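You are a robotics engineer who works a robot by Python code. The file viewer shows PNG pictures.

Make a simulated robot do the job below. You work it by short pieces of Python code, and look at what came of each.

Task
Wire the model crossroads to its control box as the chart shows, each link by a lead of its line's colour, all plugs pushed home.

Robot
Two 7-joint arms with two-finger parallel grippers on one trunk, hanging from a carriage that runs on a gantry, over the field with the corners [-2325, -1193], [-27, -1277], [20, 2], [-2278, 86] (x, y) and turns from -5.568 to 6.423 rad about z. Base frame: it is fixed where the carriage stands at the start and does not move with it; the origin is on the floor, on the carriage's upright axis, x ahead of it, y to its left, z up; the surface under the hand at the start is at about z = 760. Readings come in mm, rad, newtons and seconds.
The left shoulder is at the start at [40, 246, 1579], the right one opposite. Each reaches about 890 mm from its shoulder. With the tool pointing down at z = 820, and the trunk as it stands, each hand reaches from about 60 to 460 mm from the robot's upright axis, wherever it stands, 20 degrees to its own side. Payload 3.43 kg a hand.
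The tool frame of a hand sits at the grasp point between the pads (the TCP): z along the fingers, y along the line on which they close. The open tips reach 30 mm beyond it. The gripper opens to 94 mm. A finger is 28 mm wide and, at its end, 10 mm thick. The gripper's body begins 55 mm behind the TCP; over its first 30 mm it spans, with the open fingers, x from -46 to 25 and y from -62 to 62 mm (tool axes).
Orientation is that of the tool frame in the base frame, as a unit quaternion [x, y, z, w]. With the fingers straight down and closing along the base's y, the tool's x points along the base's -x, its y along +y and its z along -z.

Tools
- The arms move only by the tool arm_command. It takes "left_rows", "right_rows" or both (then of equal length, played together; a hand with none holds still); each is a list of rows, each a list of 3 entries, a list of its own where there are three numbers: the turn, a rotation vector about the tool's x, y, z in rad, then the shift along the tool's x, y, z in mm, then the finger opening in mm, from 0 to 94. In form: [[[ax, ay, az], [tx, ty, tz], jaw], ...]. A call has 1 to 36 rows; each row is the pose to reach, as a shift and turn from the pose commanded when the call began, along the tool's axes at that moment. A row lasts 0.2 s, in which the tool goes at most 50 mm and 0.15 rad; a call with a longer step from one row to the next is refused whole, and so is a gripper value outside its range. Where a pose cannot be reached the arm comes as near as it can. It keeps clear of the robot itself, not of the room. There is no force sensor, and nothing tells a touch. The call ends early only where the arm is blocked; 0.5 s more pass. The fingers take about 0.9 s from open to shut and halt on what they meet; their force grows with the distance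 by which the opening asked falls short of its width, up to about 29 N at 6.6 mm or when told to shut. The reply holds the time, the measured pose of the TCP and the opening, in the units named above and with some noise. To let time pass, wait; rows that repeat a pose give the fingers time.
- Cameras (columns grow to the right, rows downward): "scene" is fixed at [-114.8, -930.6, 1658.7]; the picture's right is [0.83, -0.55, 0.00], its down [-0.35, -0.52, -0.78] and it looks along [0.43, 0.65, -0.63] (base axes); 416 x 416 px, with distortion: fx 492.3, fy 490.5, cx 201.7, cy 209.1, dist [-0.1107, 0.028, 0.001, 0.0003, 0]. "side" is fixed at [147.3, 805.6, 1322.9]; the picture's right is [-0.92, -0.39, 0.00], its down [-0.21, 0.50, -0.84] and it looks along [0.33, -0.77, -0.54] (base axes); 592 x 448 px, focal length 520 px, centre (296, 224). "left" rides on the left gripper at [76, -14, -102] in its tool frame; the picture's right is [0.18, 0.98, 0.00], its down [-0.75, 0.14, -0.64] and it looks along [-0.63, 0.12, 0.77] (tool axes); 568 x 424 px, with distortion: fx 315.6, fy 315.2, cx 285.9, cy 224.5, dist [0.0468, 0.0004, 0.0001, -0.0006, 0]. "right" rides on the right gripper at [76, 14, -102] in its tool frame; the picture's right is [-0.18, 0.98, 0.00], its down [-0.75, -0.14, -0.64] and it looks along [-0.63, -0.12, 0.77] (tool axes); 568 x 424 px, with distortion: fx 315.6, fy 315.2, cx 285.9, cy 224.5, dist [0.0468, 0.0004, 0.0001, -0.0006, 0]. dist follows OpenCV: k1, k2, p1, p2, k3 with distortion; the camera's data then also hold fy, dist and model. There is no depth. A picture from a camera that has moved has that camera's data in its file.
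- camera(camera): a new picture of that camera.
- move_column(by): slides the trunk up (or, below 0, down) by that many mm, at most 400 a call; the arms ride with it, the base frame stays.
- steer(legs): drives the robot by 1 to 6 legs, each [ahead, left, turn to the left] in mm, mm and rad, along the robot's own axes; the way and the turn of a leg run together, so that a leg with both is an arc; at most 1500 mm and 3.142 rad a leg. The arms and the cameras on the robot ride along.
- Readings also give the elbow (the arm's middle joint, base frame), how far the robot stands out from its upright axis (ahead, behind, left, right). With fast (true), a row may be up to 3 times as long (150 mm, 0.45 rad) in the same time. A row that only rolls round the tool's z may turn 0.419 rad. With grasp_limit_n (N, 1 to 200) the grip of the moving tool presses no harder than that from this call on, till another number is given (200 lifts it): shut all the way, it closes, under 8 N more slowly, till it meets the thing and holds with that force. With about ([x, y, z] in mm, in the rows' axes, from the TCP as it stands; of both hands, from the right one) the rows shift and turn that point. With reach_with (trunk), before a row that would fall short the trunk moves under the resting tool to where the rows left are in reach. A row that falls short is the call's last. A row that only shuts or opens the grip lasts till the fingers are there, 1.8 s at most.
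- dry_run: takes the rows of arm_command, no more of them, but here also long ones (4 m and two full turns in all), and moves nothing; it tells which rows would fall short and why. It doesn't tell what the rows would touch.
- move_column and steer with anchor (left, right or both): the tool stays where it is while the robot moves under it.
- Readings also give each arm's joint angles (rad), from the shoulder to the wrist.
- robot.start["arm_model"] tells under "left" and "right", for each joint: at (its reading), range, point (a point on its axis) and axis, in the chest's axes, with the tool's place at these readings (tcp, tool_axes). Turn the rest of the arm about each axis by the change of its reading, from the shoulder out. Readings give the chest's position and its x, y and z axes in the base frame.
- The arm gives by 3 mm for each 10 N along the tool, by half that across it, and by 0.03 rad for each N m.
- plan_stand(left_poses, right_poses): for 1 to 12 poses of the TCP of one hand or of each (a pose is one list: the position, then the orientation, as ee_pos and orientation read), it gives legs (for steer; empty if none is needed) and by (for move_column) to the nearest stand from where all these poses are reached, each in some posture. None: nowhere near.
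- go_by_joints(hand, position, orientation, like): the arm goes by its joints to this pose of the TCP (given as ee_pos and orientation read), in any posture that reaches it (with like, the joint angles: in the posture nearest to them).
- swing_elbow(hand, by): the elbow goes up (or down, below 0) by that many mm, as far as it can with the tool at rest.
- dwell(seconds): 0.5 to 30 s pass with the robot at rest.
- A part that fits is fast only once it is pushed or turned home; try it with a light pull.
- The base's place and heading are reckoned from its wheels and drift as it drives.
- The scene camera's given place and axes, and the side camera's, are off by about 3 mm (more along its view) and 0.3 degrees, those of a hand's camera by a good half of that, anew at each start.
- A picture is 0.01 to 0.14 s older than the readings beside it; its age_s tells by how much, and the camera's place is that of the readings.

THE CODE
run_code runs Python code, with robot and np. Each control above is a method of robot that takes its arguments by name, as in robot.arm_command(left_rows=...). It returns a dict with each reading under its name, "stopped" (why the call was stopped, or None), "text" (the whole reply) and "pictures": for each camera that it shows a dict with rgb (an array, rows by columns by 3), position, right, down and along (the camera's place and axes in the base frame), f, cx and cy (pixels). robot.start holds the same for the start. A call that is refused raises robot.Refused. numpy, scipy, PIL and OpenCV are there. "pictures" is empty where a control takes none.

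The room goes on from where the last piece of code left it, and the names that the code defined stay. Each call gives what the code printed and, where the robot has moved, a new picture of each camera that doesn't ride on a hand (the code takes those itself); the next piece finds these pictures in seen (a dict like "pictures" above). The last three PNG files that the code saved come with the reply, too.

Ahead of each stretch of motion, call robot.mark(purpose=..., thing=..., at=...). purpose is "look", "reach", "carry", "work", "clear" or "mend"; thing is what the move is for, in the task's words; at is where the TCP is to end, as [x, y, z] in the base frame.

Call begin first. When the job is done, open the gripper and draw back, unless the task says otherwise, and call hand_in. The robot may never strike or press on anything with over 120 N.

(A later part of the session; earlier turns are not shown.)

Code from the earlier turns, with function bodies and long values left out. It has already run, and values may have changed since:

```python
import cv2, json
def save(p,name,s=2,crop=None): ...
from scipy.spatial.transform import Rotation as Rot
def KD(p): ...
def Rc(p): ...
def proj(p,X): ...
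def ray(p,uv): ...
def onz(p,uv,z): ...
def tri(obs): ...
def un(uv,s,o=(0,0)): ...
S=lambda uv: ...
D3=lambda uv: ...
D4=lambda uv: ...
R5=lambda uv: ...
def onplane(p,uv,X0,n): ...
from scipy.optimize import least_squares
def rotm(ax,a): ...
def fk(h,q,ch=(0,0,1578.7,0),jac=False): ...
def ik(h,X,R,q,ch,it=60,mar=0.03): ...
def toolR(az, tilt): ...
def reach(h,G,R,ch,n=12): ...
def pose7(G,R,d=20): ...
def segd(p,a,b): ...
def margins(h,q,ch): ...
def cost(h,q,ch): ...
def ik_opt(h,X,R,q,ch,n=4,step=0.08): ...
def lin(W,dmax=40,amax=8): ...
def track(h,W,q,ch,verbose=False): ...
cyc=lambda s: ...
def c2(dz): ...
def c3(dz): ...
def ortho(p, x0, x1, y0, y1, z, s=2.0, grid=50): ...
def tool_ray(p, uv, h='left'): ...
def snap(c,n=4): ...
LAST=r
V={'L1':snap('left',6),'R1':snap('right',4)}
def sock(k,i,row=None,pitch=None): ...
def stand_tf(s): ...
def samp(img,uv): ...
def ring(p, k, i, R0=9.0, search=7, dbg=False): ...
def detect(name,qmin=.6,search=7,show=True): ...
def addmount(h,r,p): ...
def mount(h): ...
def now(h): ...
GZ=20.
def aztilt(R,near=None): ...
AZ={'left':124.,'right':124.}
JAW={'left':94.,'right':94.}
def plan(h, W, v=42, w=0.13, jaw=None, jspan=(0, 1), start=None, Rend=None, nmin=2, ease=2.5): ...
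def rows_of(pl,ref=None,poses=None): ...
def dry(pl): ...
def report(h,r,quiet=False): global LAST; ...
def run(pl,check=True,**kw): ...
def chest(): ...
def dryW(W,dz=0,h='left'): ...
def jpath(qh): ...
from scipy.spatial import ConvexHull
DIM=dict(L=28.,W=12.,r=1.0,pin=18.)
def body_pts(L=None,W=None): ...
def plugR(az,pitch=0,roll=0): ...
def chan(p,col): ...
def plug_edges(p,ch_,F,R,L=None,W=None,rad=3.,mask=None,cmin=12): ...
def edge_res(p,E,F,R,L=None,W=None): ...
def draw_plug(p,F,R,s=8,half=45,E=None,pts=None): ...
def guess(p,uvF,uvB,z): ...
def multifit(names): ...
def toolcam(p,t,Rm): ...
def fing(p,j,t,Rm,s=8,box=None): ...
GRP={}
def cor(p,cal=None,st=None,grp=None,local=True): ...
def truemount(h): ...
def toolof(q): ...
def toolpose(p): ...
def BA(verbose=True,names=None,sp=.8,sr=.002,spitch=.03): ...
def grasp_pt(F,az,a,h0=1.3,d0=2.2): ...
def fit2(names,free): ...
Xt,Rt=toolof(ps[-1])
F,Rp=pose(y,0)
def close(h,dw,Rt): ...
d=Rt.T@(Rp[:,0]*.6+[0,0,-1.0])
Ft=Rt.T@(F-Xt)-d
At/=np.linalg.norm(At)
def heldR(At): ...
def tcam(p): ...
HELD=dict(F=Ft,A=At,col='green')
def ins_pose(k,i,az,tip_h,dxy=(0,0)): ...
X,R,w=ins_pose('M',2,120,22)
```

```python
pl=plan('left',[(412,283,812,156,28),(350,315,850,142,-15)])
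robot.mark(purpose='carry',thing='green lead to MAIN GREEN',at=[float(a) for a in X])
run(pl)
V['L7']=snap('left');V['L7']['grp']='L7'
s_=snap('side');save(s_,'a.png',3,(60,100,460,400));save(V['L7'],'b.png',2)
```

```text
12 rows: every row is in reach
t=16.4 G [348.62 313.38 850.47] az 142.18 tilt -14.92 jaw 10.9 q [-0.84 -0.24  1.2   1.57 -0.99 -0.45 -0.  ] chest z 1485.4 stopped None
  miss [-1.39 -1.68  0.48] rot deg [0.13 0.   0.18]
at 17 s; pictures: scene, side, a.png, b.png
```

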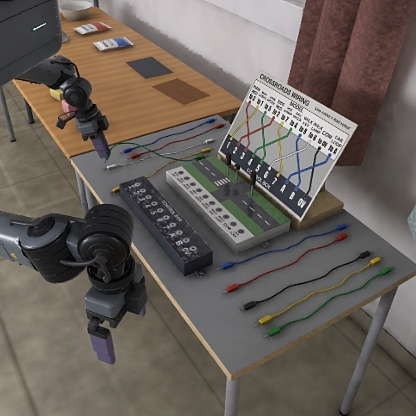

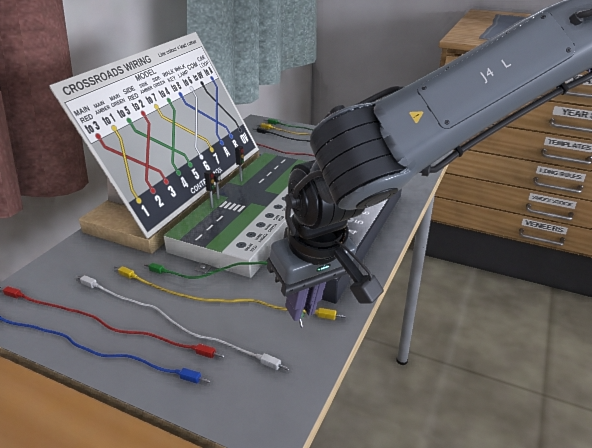

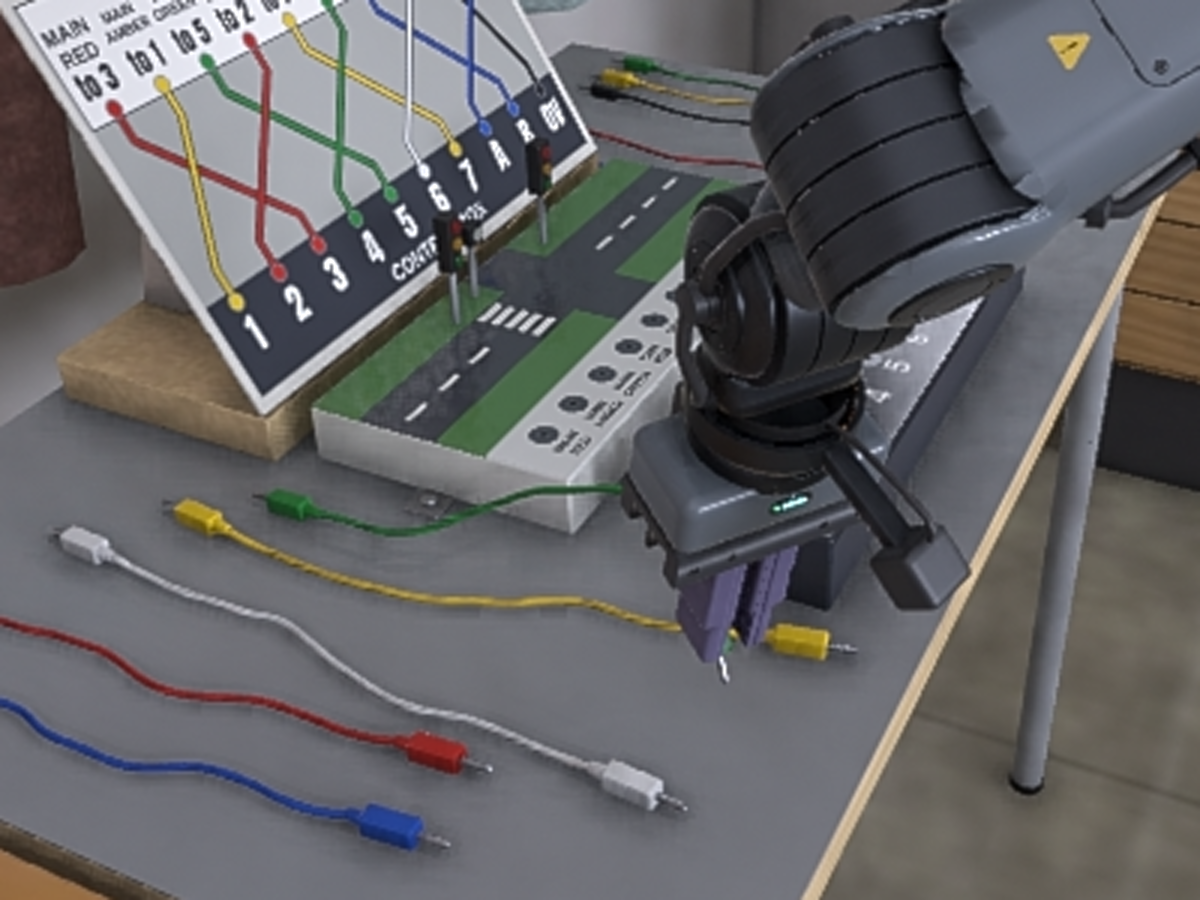

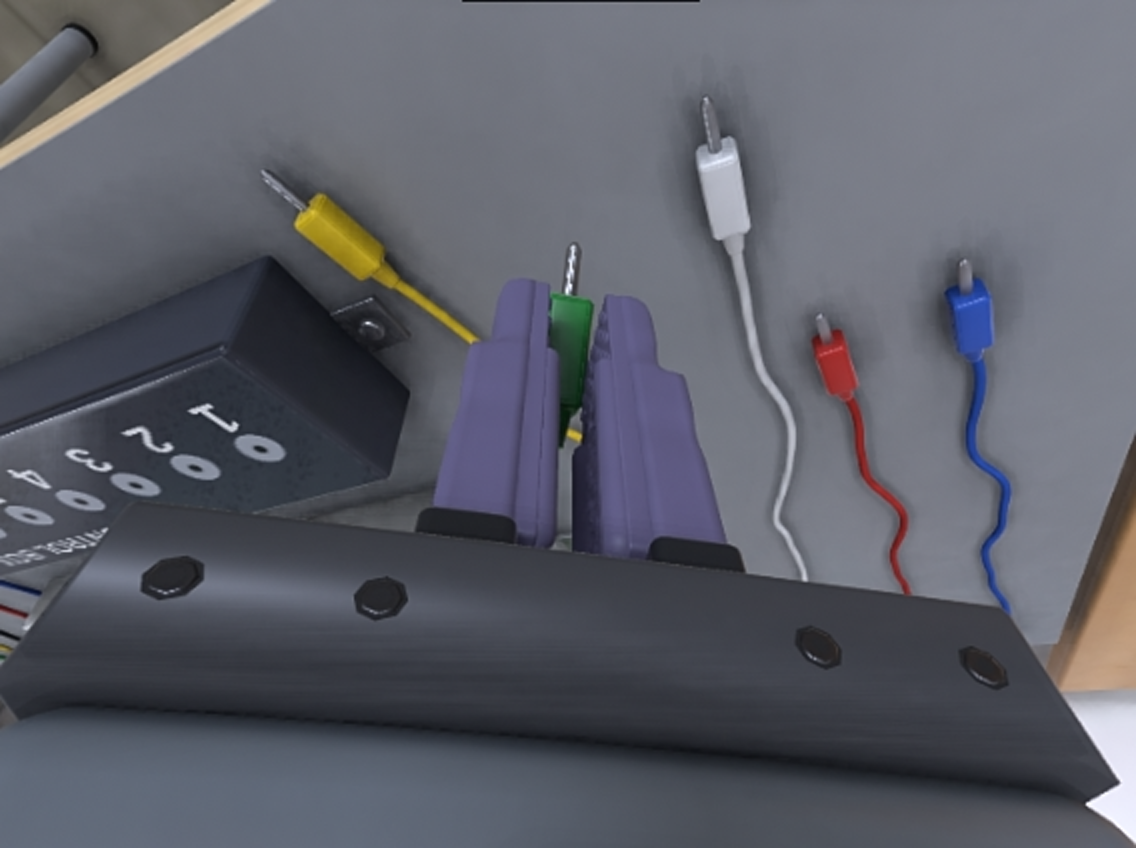

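```python
print(LAST['left_elbow'])
dryW([(440,200,880,128,-36),w,(518,93,818,120,-42),(500,130,900,100,-25),(540,200,900,45,10),(570,250,850,-10,45),(635,243,779,-10,45),(550,230,900,60,20),(450,130,900,120,-10),(374,13,890,180,-45),(360,13,828,180,-45)])
ch=chest();q=np.array(LAST['left_joint angles']);X_,R_,_=fk('left',q,ch)
def nullscan(h='left',n=60,every=5):
    ch=chest();q=np.array(LAST[h+'_joint angles']);X_,R_,_=fk(h,q,ch)
    for sgn in (1,-1):
        qq=q.copy();Np=None
        for k in range(n):
            N=np.linalg.svd(fk(h,qq,ch,True)[3])[2][-1]
            if Np is None: N=N*np.sign(N[2])*sgn
            elif N@Np<0:N=-N
            Np=N;q2,e=ik(h,X_,R_,qq+.1*N,ch,mar=0)
            if e>.5 or np.linalg.norm(q2-qq)<.01:break
            qq=q2
            if k%every==0:m=margins(h,qq,ch);print(sgn,qq,fk(h,qq,ch)[2][3],'%.2f/%d'%(m.min(),m.argmin()))
nullscan()
```

```text
[60.7, 238.4, 1250.7]
left hand would fall short: row 10 (row 10: the arm would meet the robot's body; short by 131.0 mm and 1.065 rad; another posture of the arm reaches the last pose; with reach_with the robot looks for a place from which the rows are in reach)
1 [-0.8  -0.25  1.27  1.57 -1.03 -0.48 -0.04] [  59.26  226.98 1244.66] 0.15/1
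1 [-0.57 -0.3   1.59  1.53 -1.19 -0.66 -0.21] [  77.67  174.74 1205.56] 0.10/1
1 [-0.34 -0.28  1.92  1.5  -1.32 -0.87 -0.38] [ 114.31  129.22 1174.69] 0.05/8
1 [-0.13 -0.2   2.24  1.47 -1.42 -1.09 -0.56] [ 165.82   93.28 1153.94] 0.04/4
1 [ 0.05 -0.08  2.53  1.47 -1.44 -1.33 -0.8 ] [ 225.75   67.66 1145.36] 0.02/4
-1 [-0.89 -0.22  1.14  1.58 -0.96 -0.41  0.03] [  57.79  248.95 1262.11] 0.19/1
-1 [-1.08 -0.08  0.85  1.61 -0.75 -0.26  0.23] [  70.72  303.38 1308.14] 0.07/0
at 17 s; pictures: scene, side
```

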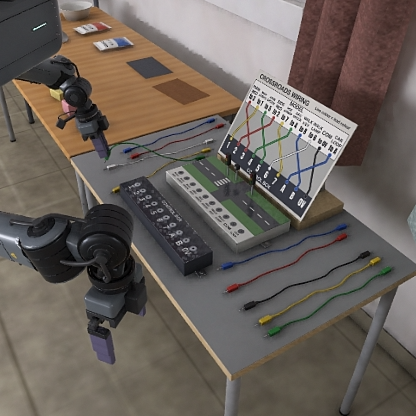

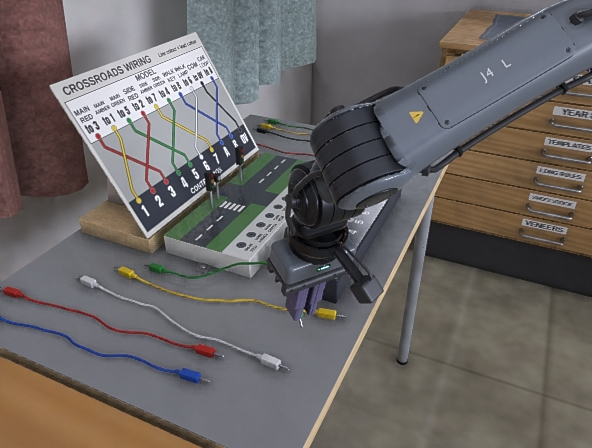

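```python
pl=plan('left',[(440,200,878,128,-36),w],Rend=R)
run(pl)
V['L8']=snap('left');V['L8']['grp']='L8';detect('L8',qmin=.5)
s_=snap('side');save(s_,'a.png',3,(60,100,460,400));save(V['L8'],'b.png',2);save(V['L8'],'c.png',7,(215,60,365,190))
```

```text
10 rows: every row is in reach
t=19.2 G [519.69  94.03 858.68] az 119.80 tilt -42.03 jaw 10.9 q [-0.58  0.01  0.98  1.47 -1.02 -0.21 -0.11] chest z 1485.8 stopped None
  miss [1.65 1.32 3.02] rot deg [ 0.    0.11 -0.2 ]
L8 M 1 [349.8   44.69] q1.00 r9.27 [ 3.45 -0.99]
L8 M 2 [293.21  78.76] q1.00 r9.25 [ 3.23 -2.  ]
L8 M 3 [253.69 102.18] q1.00 r9.22 [ 2.99 -2.7 ]
L8 M 4 [224.17 119.42] q0.98 r9.22 [ 2.71 -3.31]
L8 M 5 [201.43 132.8 ] q1.00 r9.28 [ 2.59 -3.87]
L8 M 6 [183.18 143.44] q0.90 r9.27 [ 2.46 -4.44]
L8 M 7 [168.07 152.04] q0.94 r9.17 [ 2.15 -4.89]
L8 M 8 [155.6  159.33] q0.98 r9.17 [ 2.09 -5.58]
L8 M 9 [144.75 165.16] q0.94 r8.94 [ 1.47 -5.2 ]
at 19 s; pictures: scene, side, a.png, b.png, c.png
```

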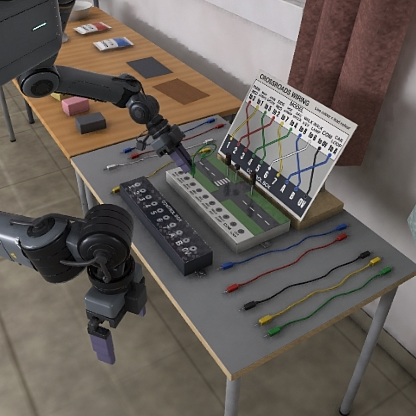

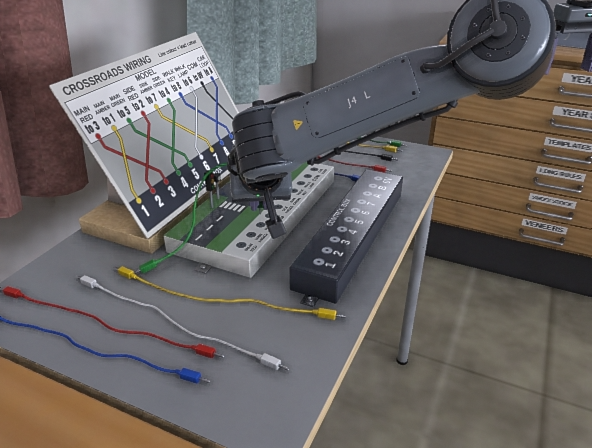

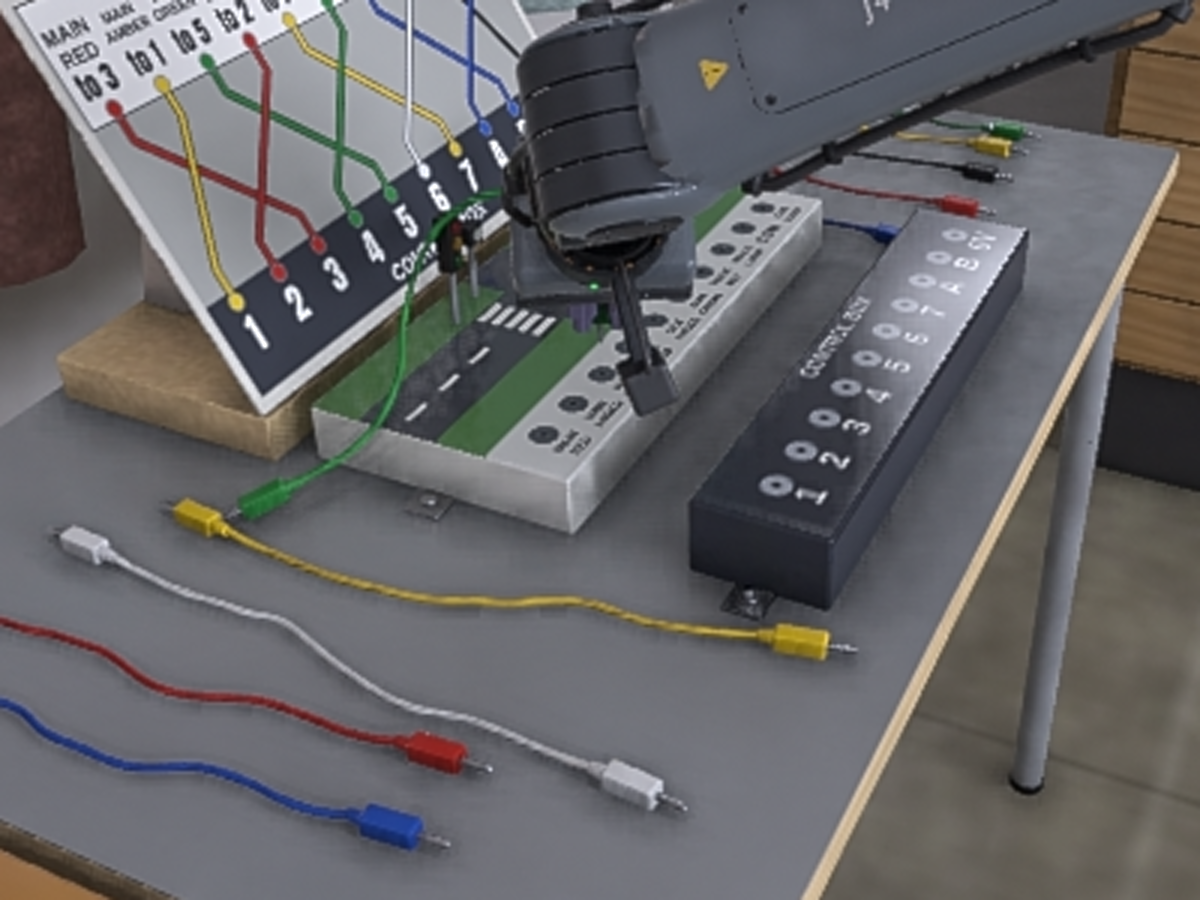

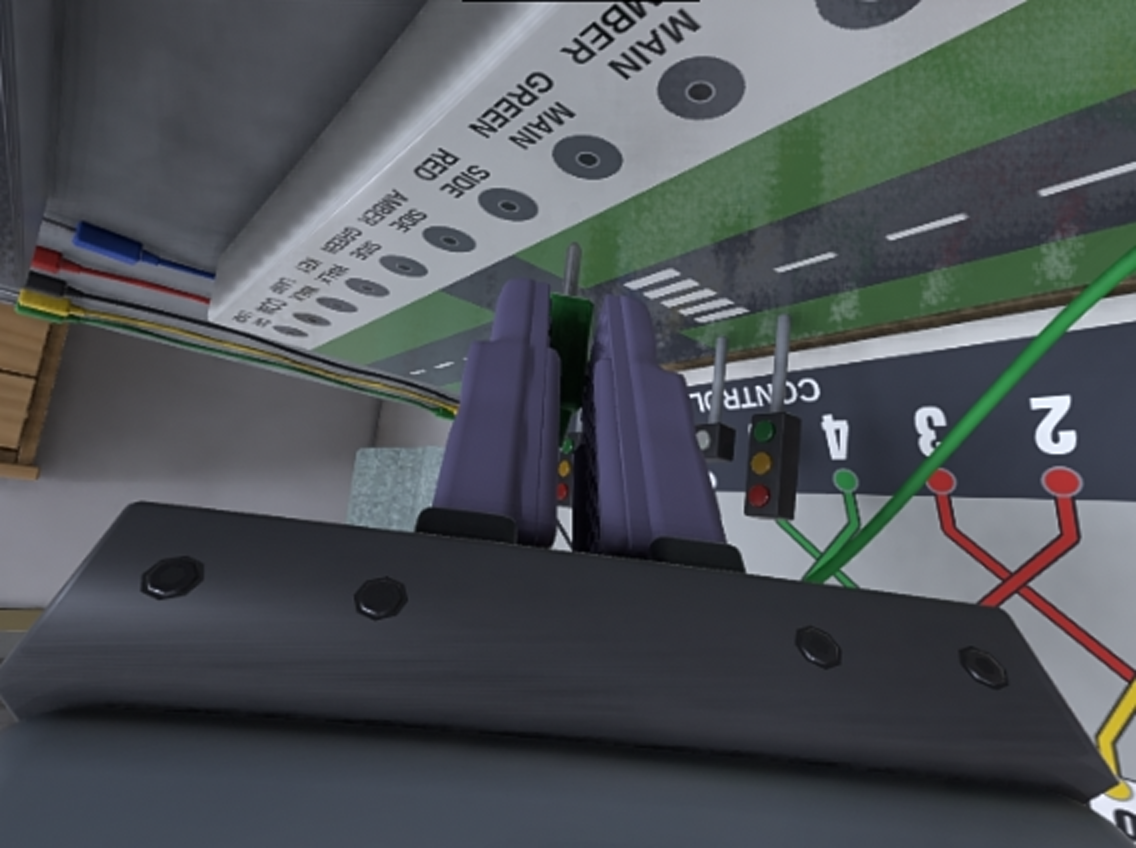

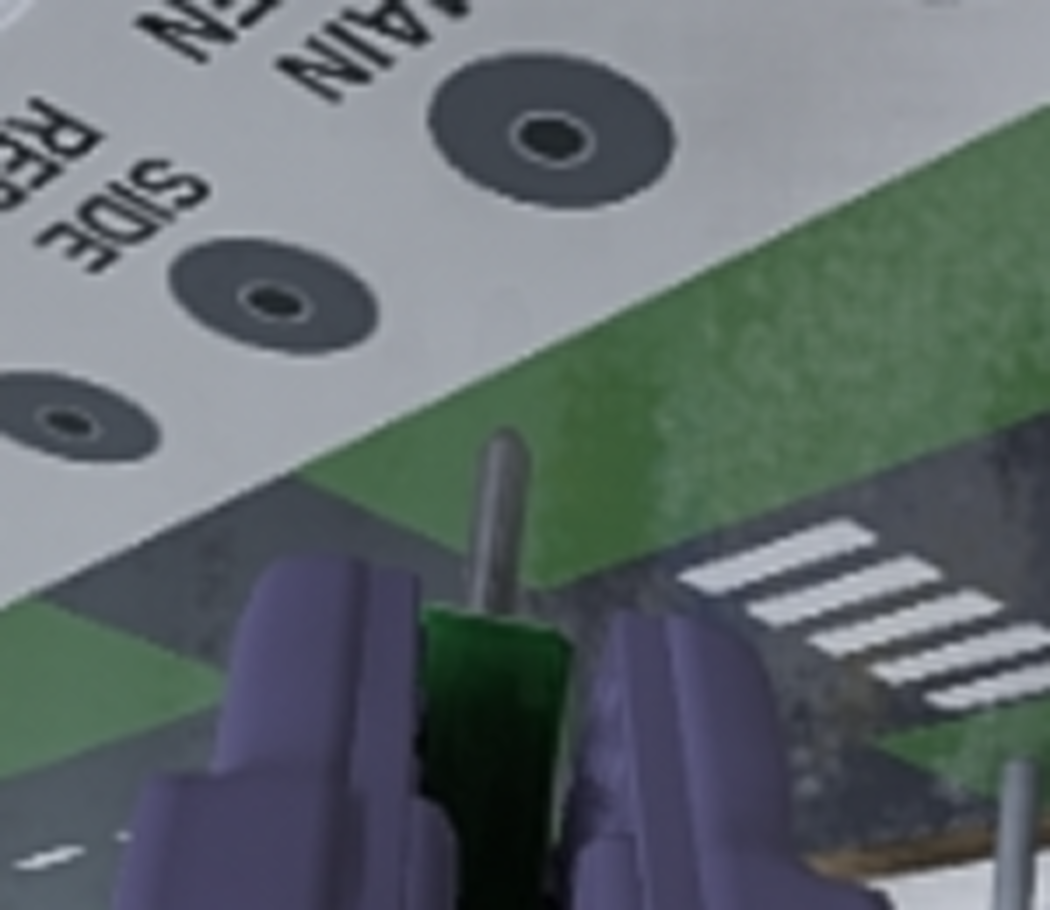

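```python
def locate(name,k=None,sp=2.,sr=.002,show=True,qmin=.5,search=7):
    p=V[name];p['grp']=name;GRP[name]=np.zeros(6)
    for it,sr_ in enumerate((search,2)):
        L=detect(name,qmin=qmin,search=sr_,show=False)
        if k:L=[o for o in L if o[0]==k]
        if not L:print('no sockets');return cor(p)
        Xs=np.array([sock(a,i) for a,i,_ in L]);uv=np.array([o[2] for o in L])
        f=lambda g:np.r_[((proj(cor(p,grp={name:g}),Xs)-uv)/.12).ravel(),g[:3]/sp,g[3:]/sr]
        s=least_squares(f,GRP[name],loss='soft_l1',f_scale=2,x_scale='jac');GRP[name]=s.x
    if show:print(name,''.join('%s%d '%o[:2] for o in L),'corr',s.x[:3],np.degrees(s.x[3:]),'rms %.2f'%(np.sqrt(np.mean(s.fun[:-6]**2))*.12))
    return cor(p)
def pinfit(p,Ft,At,show=False):
    # centre line of the pin from its two side edges; tool frame. returns lateral offsets (mm) along the pin
    q=tcam(p);f=p['rgb'].astype(float);out=[]
    for s_ in np.arange(3.5,12.6,1.):
        ys=np.linspace(-5,5,81);Q=Ft+At*s_+np.outer(ys,[0,1,0]);uv=proj(q,Q)
        v=np.stack([samp(f[...,c],uv) for c in range(3)],1);g=np.linalg.norm(np.gradient(v,axis=0),axis=1)
        out.append(g)
    g=np.mean(out,0);return ys,g
p=locate('L8');Xt,Rt=toolof(p)
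tip_t=HELD['F']+DIM['pin']*HELD['A'];q=tcam(V['L8']);print('model tip px',proj(q,tip_t),'base',proj(q,HELD['F']+3*HELD['A']))
ys,g_=pinfit(V['L8'],HELD['F'],HELD['A']);print(np.round(g_[::2],1))
print('tip - socket',Xt+Rt@tip_t-sock('M',2),'axis',Rt@HELD['A'],'tool - target',Xt-X)
save(draw_plug(q,HELD['F'],heldR(HELD['A']),s=12,half=36),'a.png',1)
```

```text
L8 M1 M2 M3 M4 M5 M6 M7 M8 M9  corr [-0.93 -1.21 -2.68] [-0.18  0.01  0.13] rms 0.08
model tip px [[288.33 120.68]] base [[285.17 145.27]]
[ 0.5  0.5  0.6  0.6  0.4  0.3  0.6  0.8  1.2  1.9  2.9  2.3  3.9  6.8  6.2  2.6  8.3 10.5  6.5  2.8  3.2  3.6  2.1  1.4  3.3  6.6  6.9  3.7  1.8  1.8  2.3
  2.1  1.8  1.5  1.1  1.2  1.   0.8  0.8  0.7  0.7]
tip - socket [ 0.48 -0.2  22.38] axis [-0. -0. -1.] tool - target [ 0.6  -0.02  0.33]
at 19 s; pictures: a.png
```

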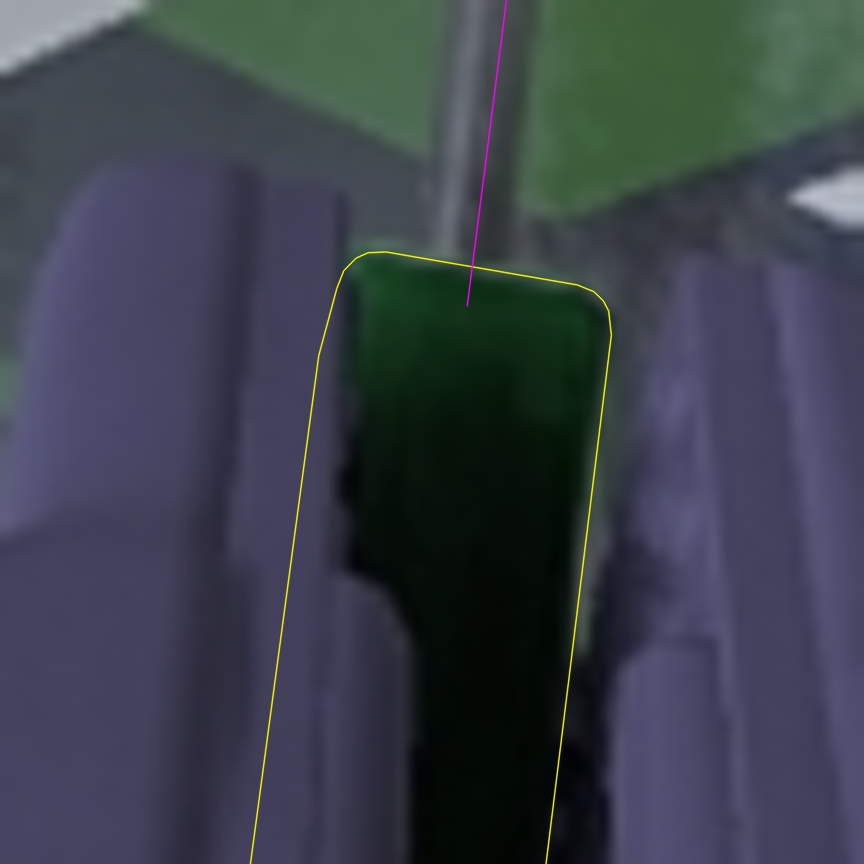

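```python
HELD['F'][1]=-0.3;HELD['A'][1]=-0.015;HELD['A']/=np.linalg.norm(HELD['A'])
def goto(h,start,X,R,n=None,v=15,jaw=None,**kw):
    X0,R0=start;d=np.linalg.norm(X-X0);n=n or max(2,int(np.ceil(d/v))+1);rv=Rot.from_matrix(R0.T@R).as_rotvec();j=JAW[h] if jaw is None else jaw
    u=(1-np.cos(np.pi*np.arange(1,n+1)/n))/2
    rows=[[[float(a) for a in rv*s],[float(a) for a in R0.T@(X-X0)*s],float(j)] for s in u]
    r=robot.arm_command(**{h+'_rows':rows},**kw);JAW[h]=j
    if r['stopped'] or 'short' in r['text']:print(r['text'])
    report(h,r);return r
NV=[8]
def look(h='left',n=4):
    NV[0]+=1;name=h[0].upper()+str(NV[0]);V[name]=snap(h,n);V[name]['grp']=name;return name
def ins_view(name,k,i,s=10,half=40):
    p=cor(V[name]);Xt,Rt=toolof(p);tip=Xt+Rt@(HELD['F']+DIM['pin']*HELD['A']);S_=sock(k,i)
    print('tip - socket',tip-S_,'lean deg',np.degrees((Rt@HELD['A'])[:2]))
    c=(proj(p,tip)[0]+proj(p,S_)[0])/2;c=(c+proj(p,Xt+Rt@HELD['F'])[0])/2;x0,y0=int(c[0]-half),int(c[1]-half)
    im=cv2.resize(V[name]['rgb'][y0:y0+2*half,x0:x0+2*half],None,fx=s,fy=s,interpolation=cv2.INTER_CUBIC)
    T_=lambda uv:np.round(((np.atleast_2d(uv)-[x0,y0]+.5)*s-.5)*16).astype(np.int32)
    im2=im.copy();Fw=Xt+Rt@HELD['F'];Rw=Rt@heldR(HELD['A'])
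    uv=proj(p,Fw+body_pts()@Rw.T);cv2.polylines(im2,[T_(uv[ConvexHull(uv).vertices])],True,(255,255,0),1,cv2.LINE_AA,4)
    cv2.polylines(im2,[T_(proj(p,Fw+np.array([[0,-2,0],[13,-2,0],[16,0,0],[13,2,0],[0,2,0]])@Rw.T))],False,(255,0,255),1,cv2.LINE_AA,4)
    th=np.linspace(0,2*np.pi,40)
    for rr in(2.4,9):cv2.polylines(im2,[T_(proj(p,S_+rr*np.c_[np.cos(th),np.sin(th),0*th]))],True,(0,255,255),1,cv2.LINE_AA,4)
    return np.hstack([im,im2])
X,R,w=ins_pose('M',2,120,1.5)
robot.mark(purpose='work',thing='green plug into MAIN GREEN',at=[float(a) for a in X-[0,0,17.5]])
goto('left',(Xt,Rt),X,R,v=10)
n=look();p=locate(n);save(ins_view(n,'M',2,s=8),'a.png',1)
```

```text
t=20.5 G [517.47  93.53 835.03] az 119.69 tilt -41.91 jaw 10.9 q [-0.56  0.02  0.95  1.4  -0.96 -0.18 -0.19] chest z 1485.8 stopped None
L9 M0 M1 M2 M3 M4 M5 M6 M7 M8 M9  corr [ 0.24 -0.4   0.64] [-0.16  0.    0.21] rms 0.14
tip - socket [-0.27  0.58  2.13] lean deg [0.29 0.25]
at 21 s; pictures: scene, side, a.png
```

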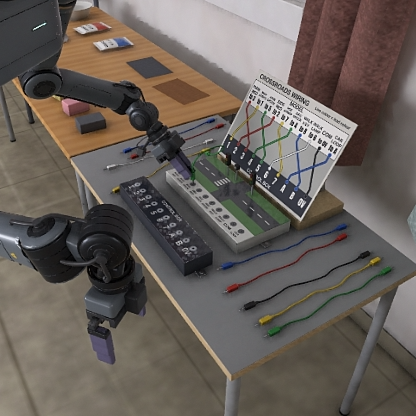

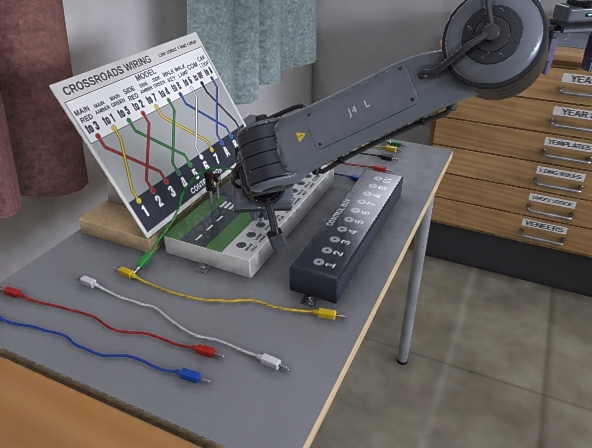

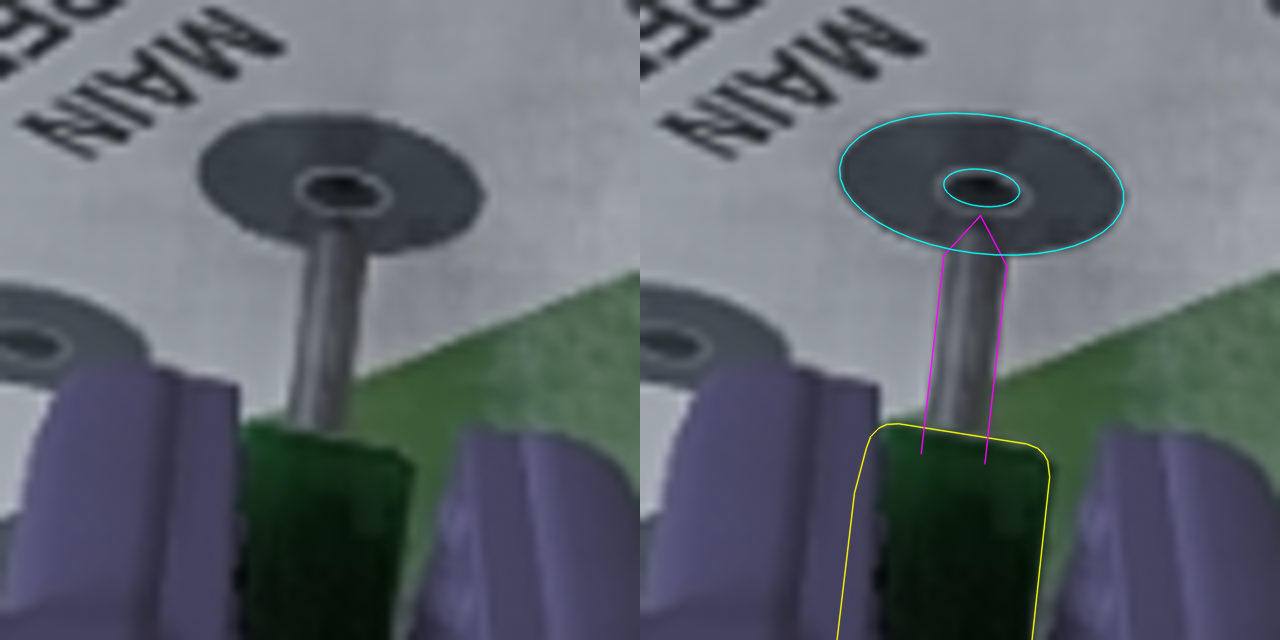

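```python
X,R,w=ins_pose('M',2,120,-5)
goto('left',toolof(p),X,R,n=3)
n=look();p=locate(n);save(ins_view(n,'M',2,s=8),'a.png',1)
```

```text
t=21.8 G [518.72  94.33 830.42] az 119.73 tilt -42.00 jaw 10.9 q [-0.55  0.03  0.95  1.37 -0.96 -0.17 -0.2 ] chest z 1485.8 stopped None
L10 M0 M1 M2 M3 M4 M5 M6 M7 M8 M9  corr [-1.22 -0.1  -0.9 ] [-0.11  0.01  0.17] rms 0.11
tip - socket [-0.83  1.26 -4.13] lean deg [-0.12 -0.09]
at 22 s; pictures: scene, side, a.png
```

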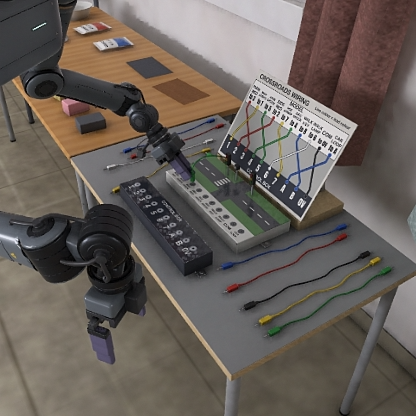

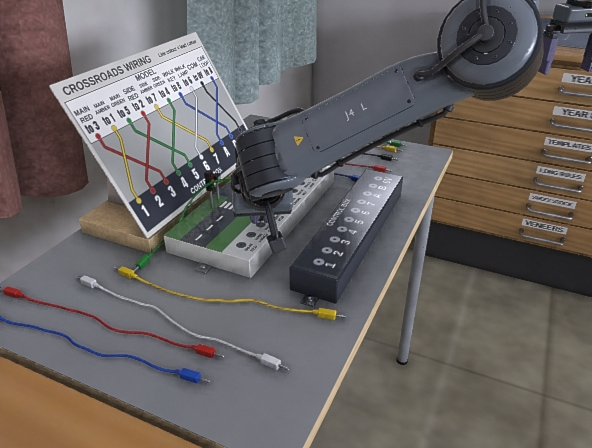

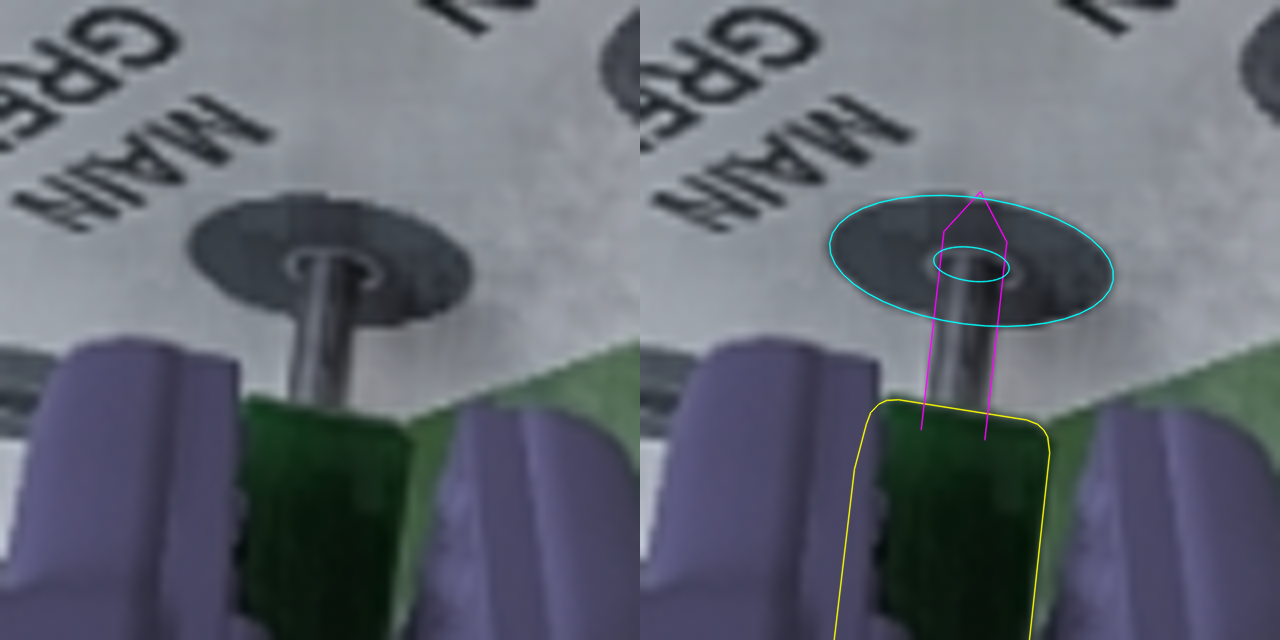

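```python
def shift(h,Rt,dws,jaws=None,**kw):
    rows=[[[0,0,0],[float(a) for a in Rt.T@np.array(d,float)],float(JAW[h] if jaws is None else jaws[i])] for i,d in enumerate(dws)]
    r=robot.arm_command(**{h+'_rows':rows},**kw);JAW[h]=rows[-1][2]
    if r['stopped'] or 'short' in r['text']:print(r['text'])
    report(h,r);return r
Rt=toolof(p)[1]
shift('left',Rt,[(-.7,1.1,-2),(-.8,1.3,-6),(-.8,1.3,-10),(-.8,1.3,-13)])
n=look();p=locate(n);save(ins_view(n,'M',2,s=8),'a.png',1)
```

```text
t=23.1 G [516.94  94.52 817.96] az 119.69 tilt -42.59 jaw 10.9 q [-0.54  0.04  0.94  1.31 -0.95 -0.14 -0.23] chest z 1485.8 stopped None
L11 M0 M1 M4 M5 M6 M7 M8 M9  corr [ 0.31 -0.1   0.74] [-0.07  0.    0.14] rms 0.13
tip - socket [ -0.9    1.25 -14.88] lean deg [ 0.16 -0.55]
at 23 s; pictures: scene, side, a.png
```

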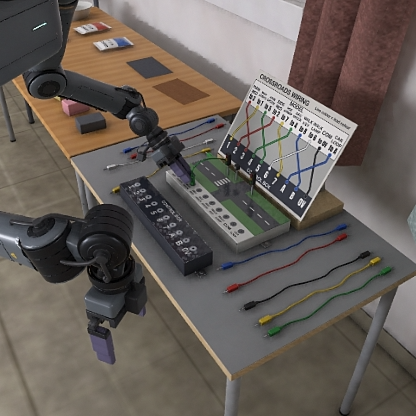

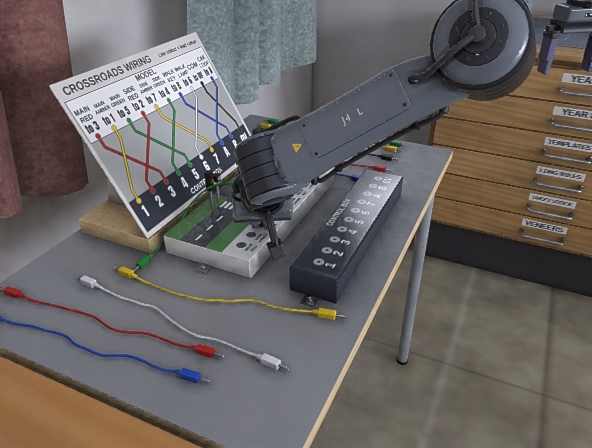

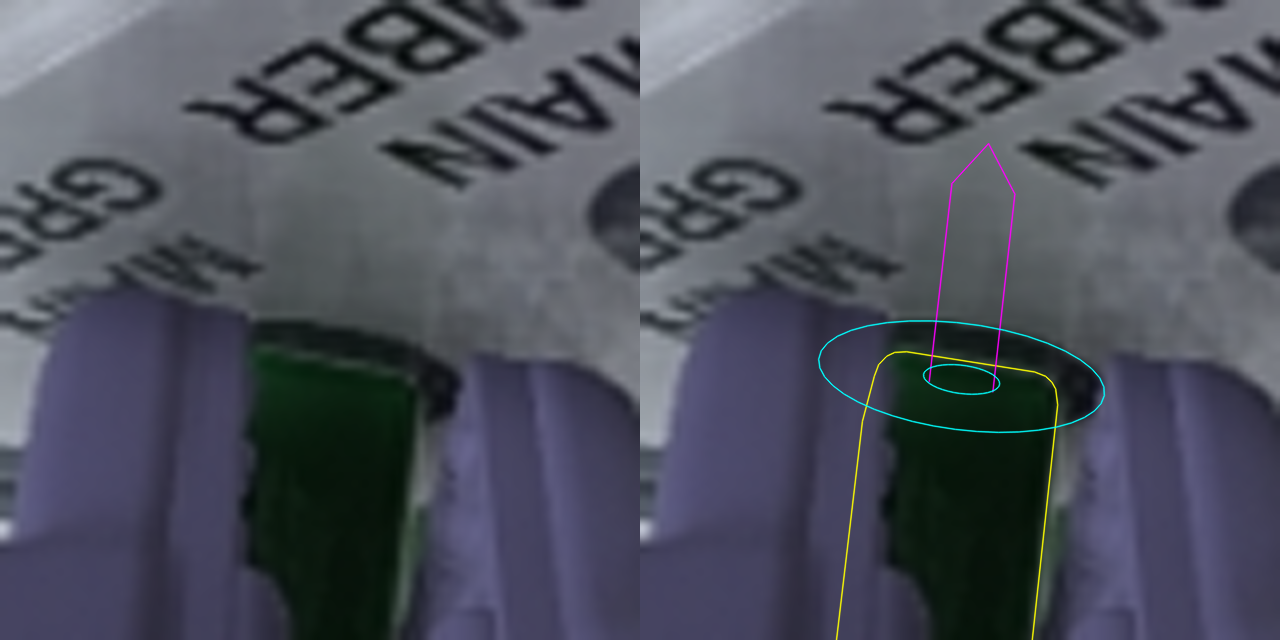

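```python
def face_gap(name,k,i,col=None):
    # height of the held plug's front face over the box top, from its front edge in the picture, the plug taken to be on the socket's axis
    p=cor(V[name]);Xt,Rt=toolof(p);Rw=Rt@heldR(HELD['A']);u=-Rw[:,2] if (p['position']-sock(k,i))@Rw[:,2]<0 else Rw[:,2]
    u=np.array([u[0],u[1],0]);u/=np.linalg.norm(u);lat=np.array([-u[1],u[0],0]);f=V[name]['rgb'].astype(float)
    hs=np.linspace(-2.5,3.5,61);out=[]
    for l in np.linspace(-2.5,2.5,9):
        uv=proj(p,sock(k,i)+u*(DIM['W']/2-.6)+lat*l+np.outer(hs,[0,0,1]));out.append(np.stack([samp(f[...,c],uv) for c in range(3)],1))
    return hs,np.mean(out,0)
hs,v=face_gap(n,'M',2);print(np.c_[hs,v][::4].T)
shift('left',Rt,[(0,0,-1),(0,0,-2)])
n=look();p=locate(n);save(ins_view(n,'M',2,s=8),'a.png',1)
hs,v=face_gap(n,'M',2);print(np.c_[hs,v][::4].T)
```

```text
[[-2.5  -2.1  -1.7  -1.3  -0.9  -0.5  -0.1   0.3   0.7   1.1   1.5   1.9   2.3   2.7   3.1   3.5 ]
 [71.29 68.98 56.04 29.54 19.6  19.4  20.95 29.92 36.58 19.67  9.82  8.95 11.05 11.69 11.4  10.61]
 [77.17 75.17 62.78 36.99 27.14 27.2  29.64 41.11 52.13 40.   33.46 33.79 35.62 35.37 34.28 32.49]
 [78.42 75.95 62.98 36.6  26.56 26.24 27.5  36.39 43.15 26.27 16.77 15.86 17.64 18.07 17.36 16.25]]
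t=23.7 G [517.52  93.95 818.83] az 119.64 tilt -42.71 jaw 10.9 q [-0.54  0.05  0.94  1.3  -0.95 -0.14 -0.23] chest z 1485.9 stopped None
L12 M0 M1 M3 M4 M5 M6 M7 M8 M9  corr [-0.15  0.41 -0.7 ] [-0.02  0.    0.15] rms 0.12
tip - socket [ -0.79   1.13 -15.4 ] lean deg [ 0.14 -0.66]
[[-2.5  -2.1  -1.7  -1.3  -0.9  -0.5  -0.1   0.3   0.7   1.1   1.5   1.9   2.3   2.7   3.1   3.5 ]
 [64.15 61.29 49.22 27.35 16.84 17.5  25.37 27.07 12.82  7.47  7.66  8.91  8.99  8.85  8.34  8.13]
 [69.52 67.25 55.68 34.46 24.99 26.83 36.91 42.37 32.45 30.14 31.42 32.53 32.01 30.4  28.61 27.57]
 [70.25 67.79 55.79 33.74 23.44 24.04 31.65 33.35 19.15 13.79 13.96 15.   14.87 14.3  13.18 12.55]]
at 24 s; pictures: scene, side, a.png
```

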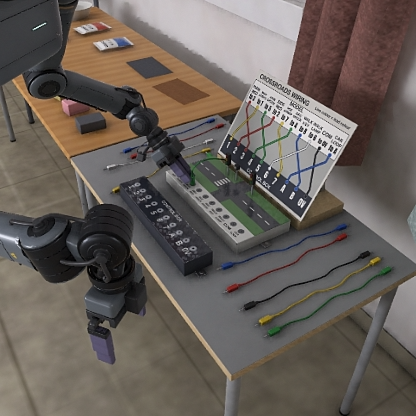

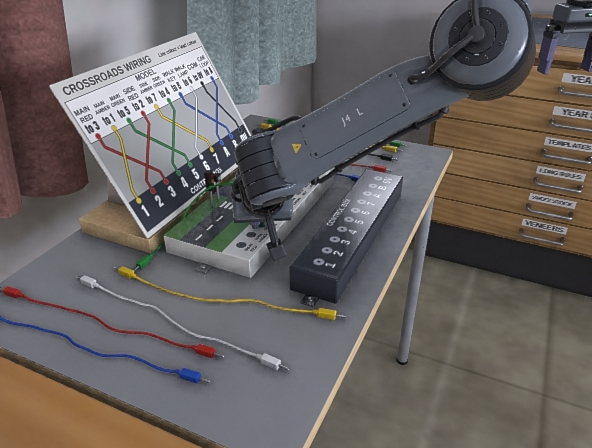

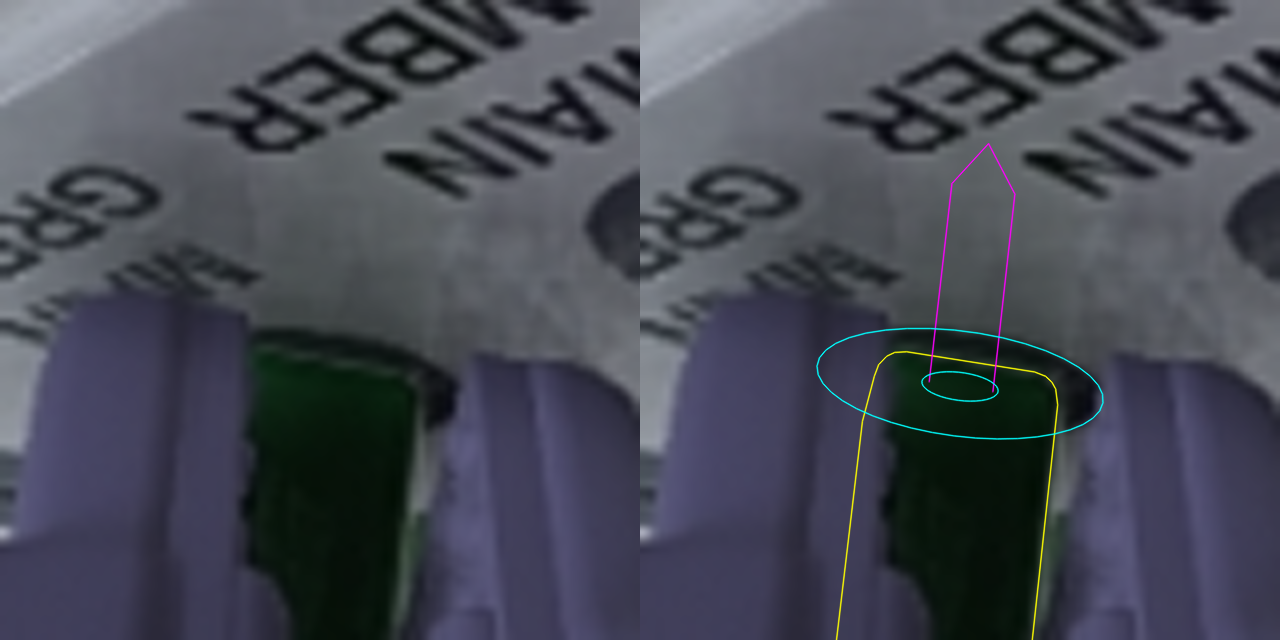

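```python
def gap(name,k,i):
    hs,v=face_gap(name,k,i);print('profile',' '.join('%.1f:%d,%d,%d'%(h,*c) for h,c in zip(hs[10:46:3],v[10:46:3])))
shift('left',Rt,[(0,0,2.5),(0,0,5.0),(0,0,6.0)])
n=look();p=locate(n);save(ins_view(n,'M',2,s=8),'a.png',1);gap(n,'M',2)
```

```text
t=24.4 G [518.14  94.06 818.93] az 119.89 tilt -42.07 jaw 10.9 q [-0.54  0.04  0.94  1.32 -0.94 -0.15 -0.22] chest z 1485.6 stopped None
L13 M0 M1 M4 M5 M6 M7 M8 M9  corr [-0.83  0.02 -0.56] [-0.04  0.    0.18] rms 0.09
tip - socket [ -0.87   1.26 -15.3 ] lean deg [ 0.02 -0.02]
profile -1.5:42,50,50 -1.2:25,33,32 -0.9:19,28,26 -0.6:19,28,26 -0.3:21,32,28 0.0:29,42,36 0.3:35,51,42 0.6:26,45,33 0.9:14,37,22 1.2:10,36,17 1.5:9,36,16 1.8:11,38,18
at 24 s; pictures: scene, side, a.png
```

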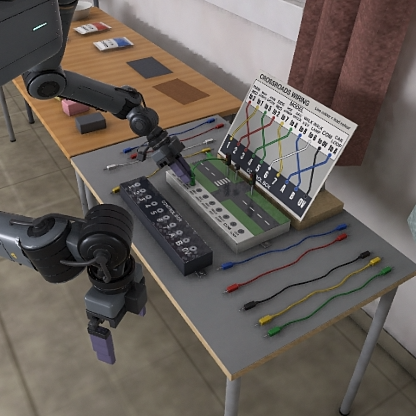

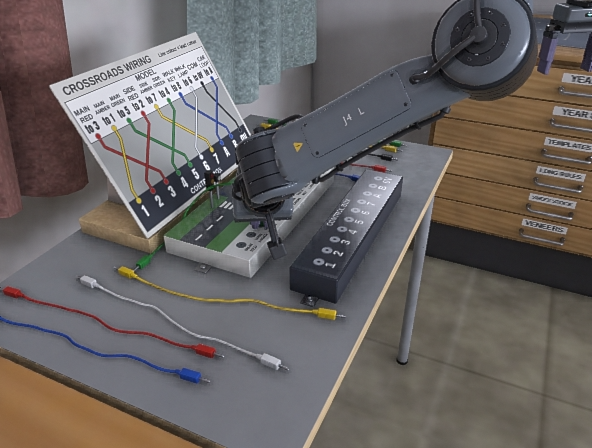

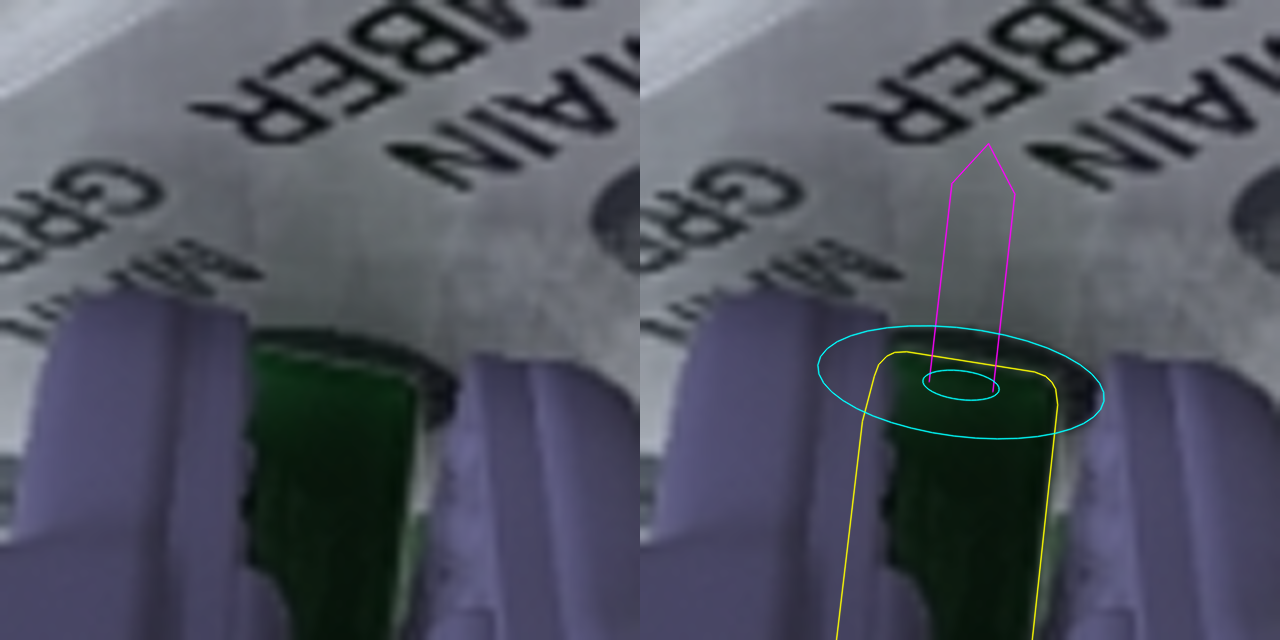

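```python
def release_plan(h,W,jaw=26,back=35,start=None):
    X0,R0=toolpose(now(h)) if start is None else start
    a0,t0=aztilt(R0,AZ[h]);G0=X0+GZ*R0[:,2]
    JAW[h]=jaw
    pl=plan(h,[(*(G0-back*R0[:,2]+[0,0,6]),a0,t0)]+list(W),start=(X0,R0));JAW[h]=0.
    return pl
def release(h,pl):
    assert dry(pl)
    j=pl['poses'][0][2];r=robot.arm_command(**{h+'_rows':[[[0,0,0],[0,0,0],float(j)]]});JAW[h]=j;print('jaw',r[h+'_grip_width'])
    return run(pl,check=False)
pl=release_plan('left',[(485,185,915,95,-15)])
robot.mark(purpose='clear',thing='green plug in MAIN GREEN',at=[float(a) for a in pl['poses'][-1][0]])
release('left',pl)
n=look();V['side2']=snap('side');save(V['side2'],'a.png',4,(80,140,360,340));save(V[n],'b.png',2)
```

```text
9 rows: every row is in reach
jaw 25.9
t=27.4 G [483.48 185.75 917.  ] az 95.02 tilt -15.10 jaw 25.9 q [-0.84  0.26  0.92  1.74 -1.28 -0.5   0.04] chest z 1485.4 stopped None
  miss [-1.42  0.79  1.99] rot deg [-0.12  0.32  0.02]
at 27 s; pictures: scene, side, a.png, b.png
```

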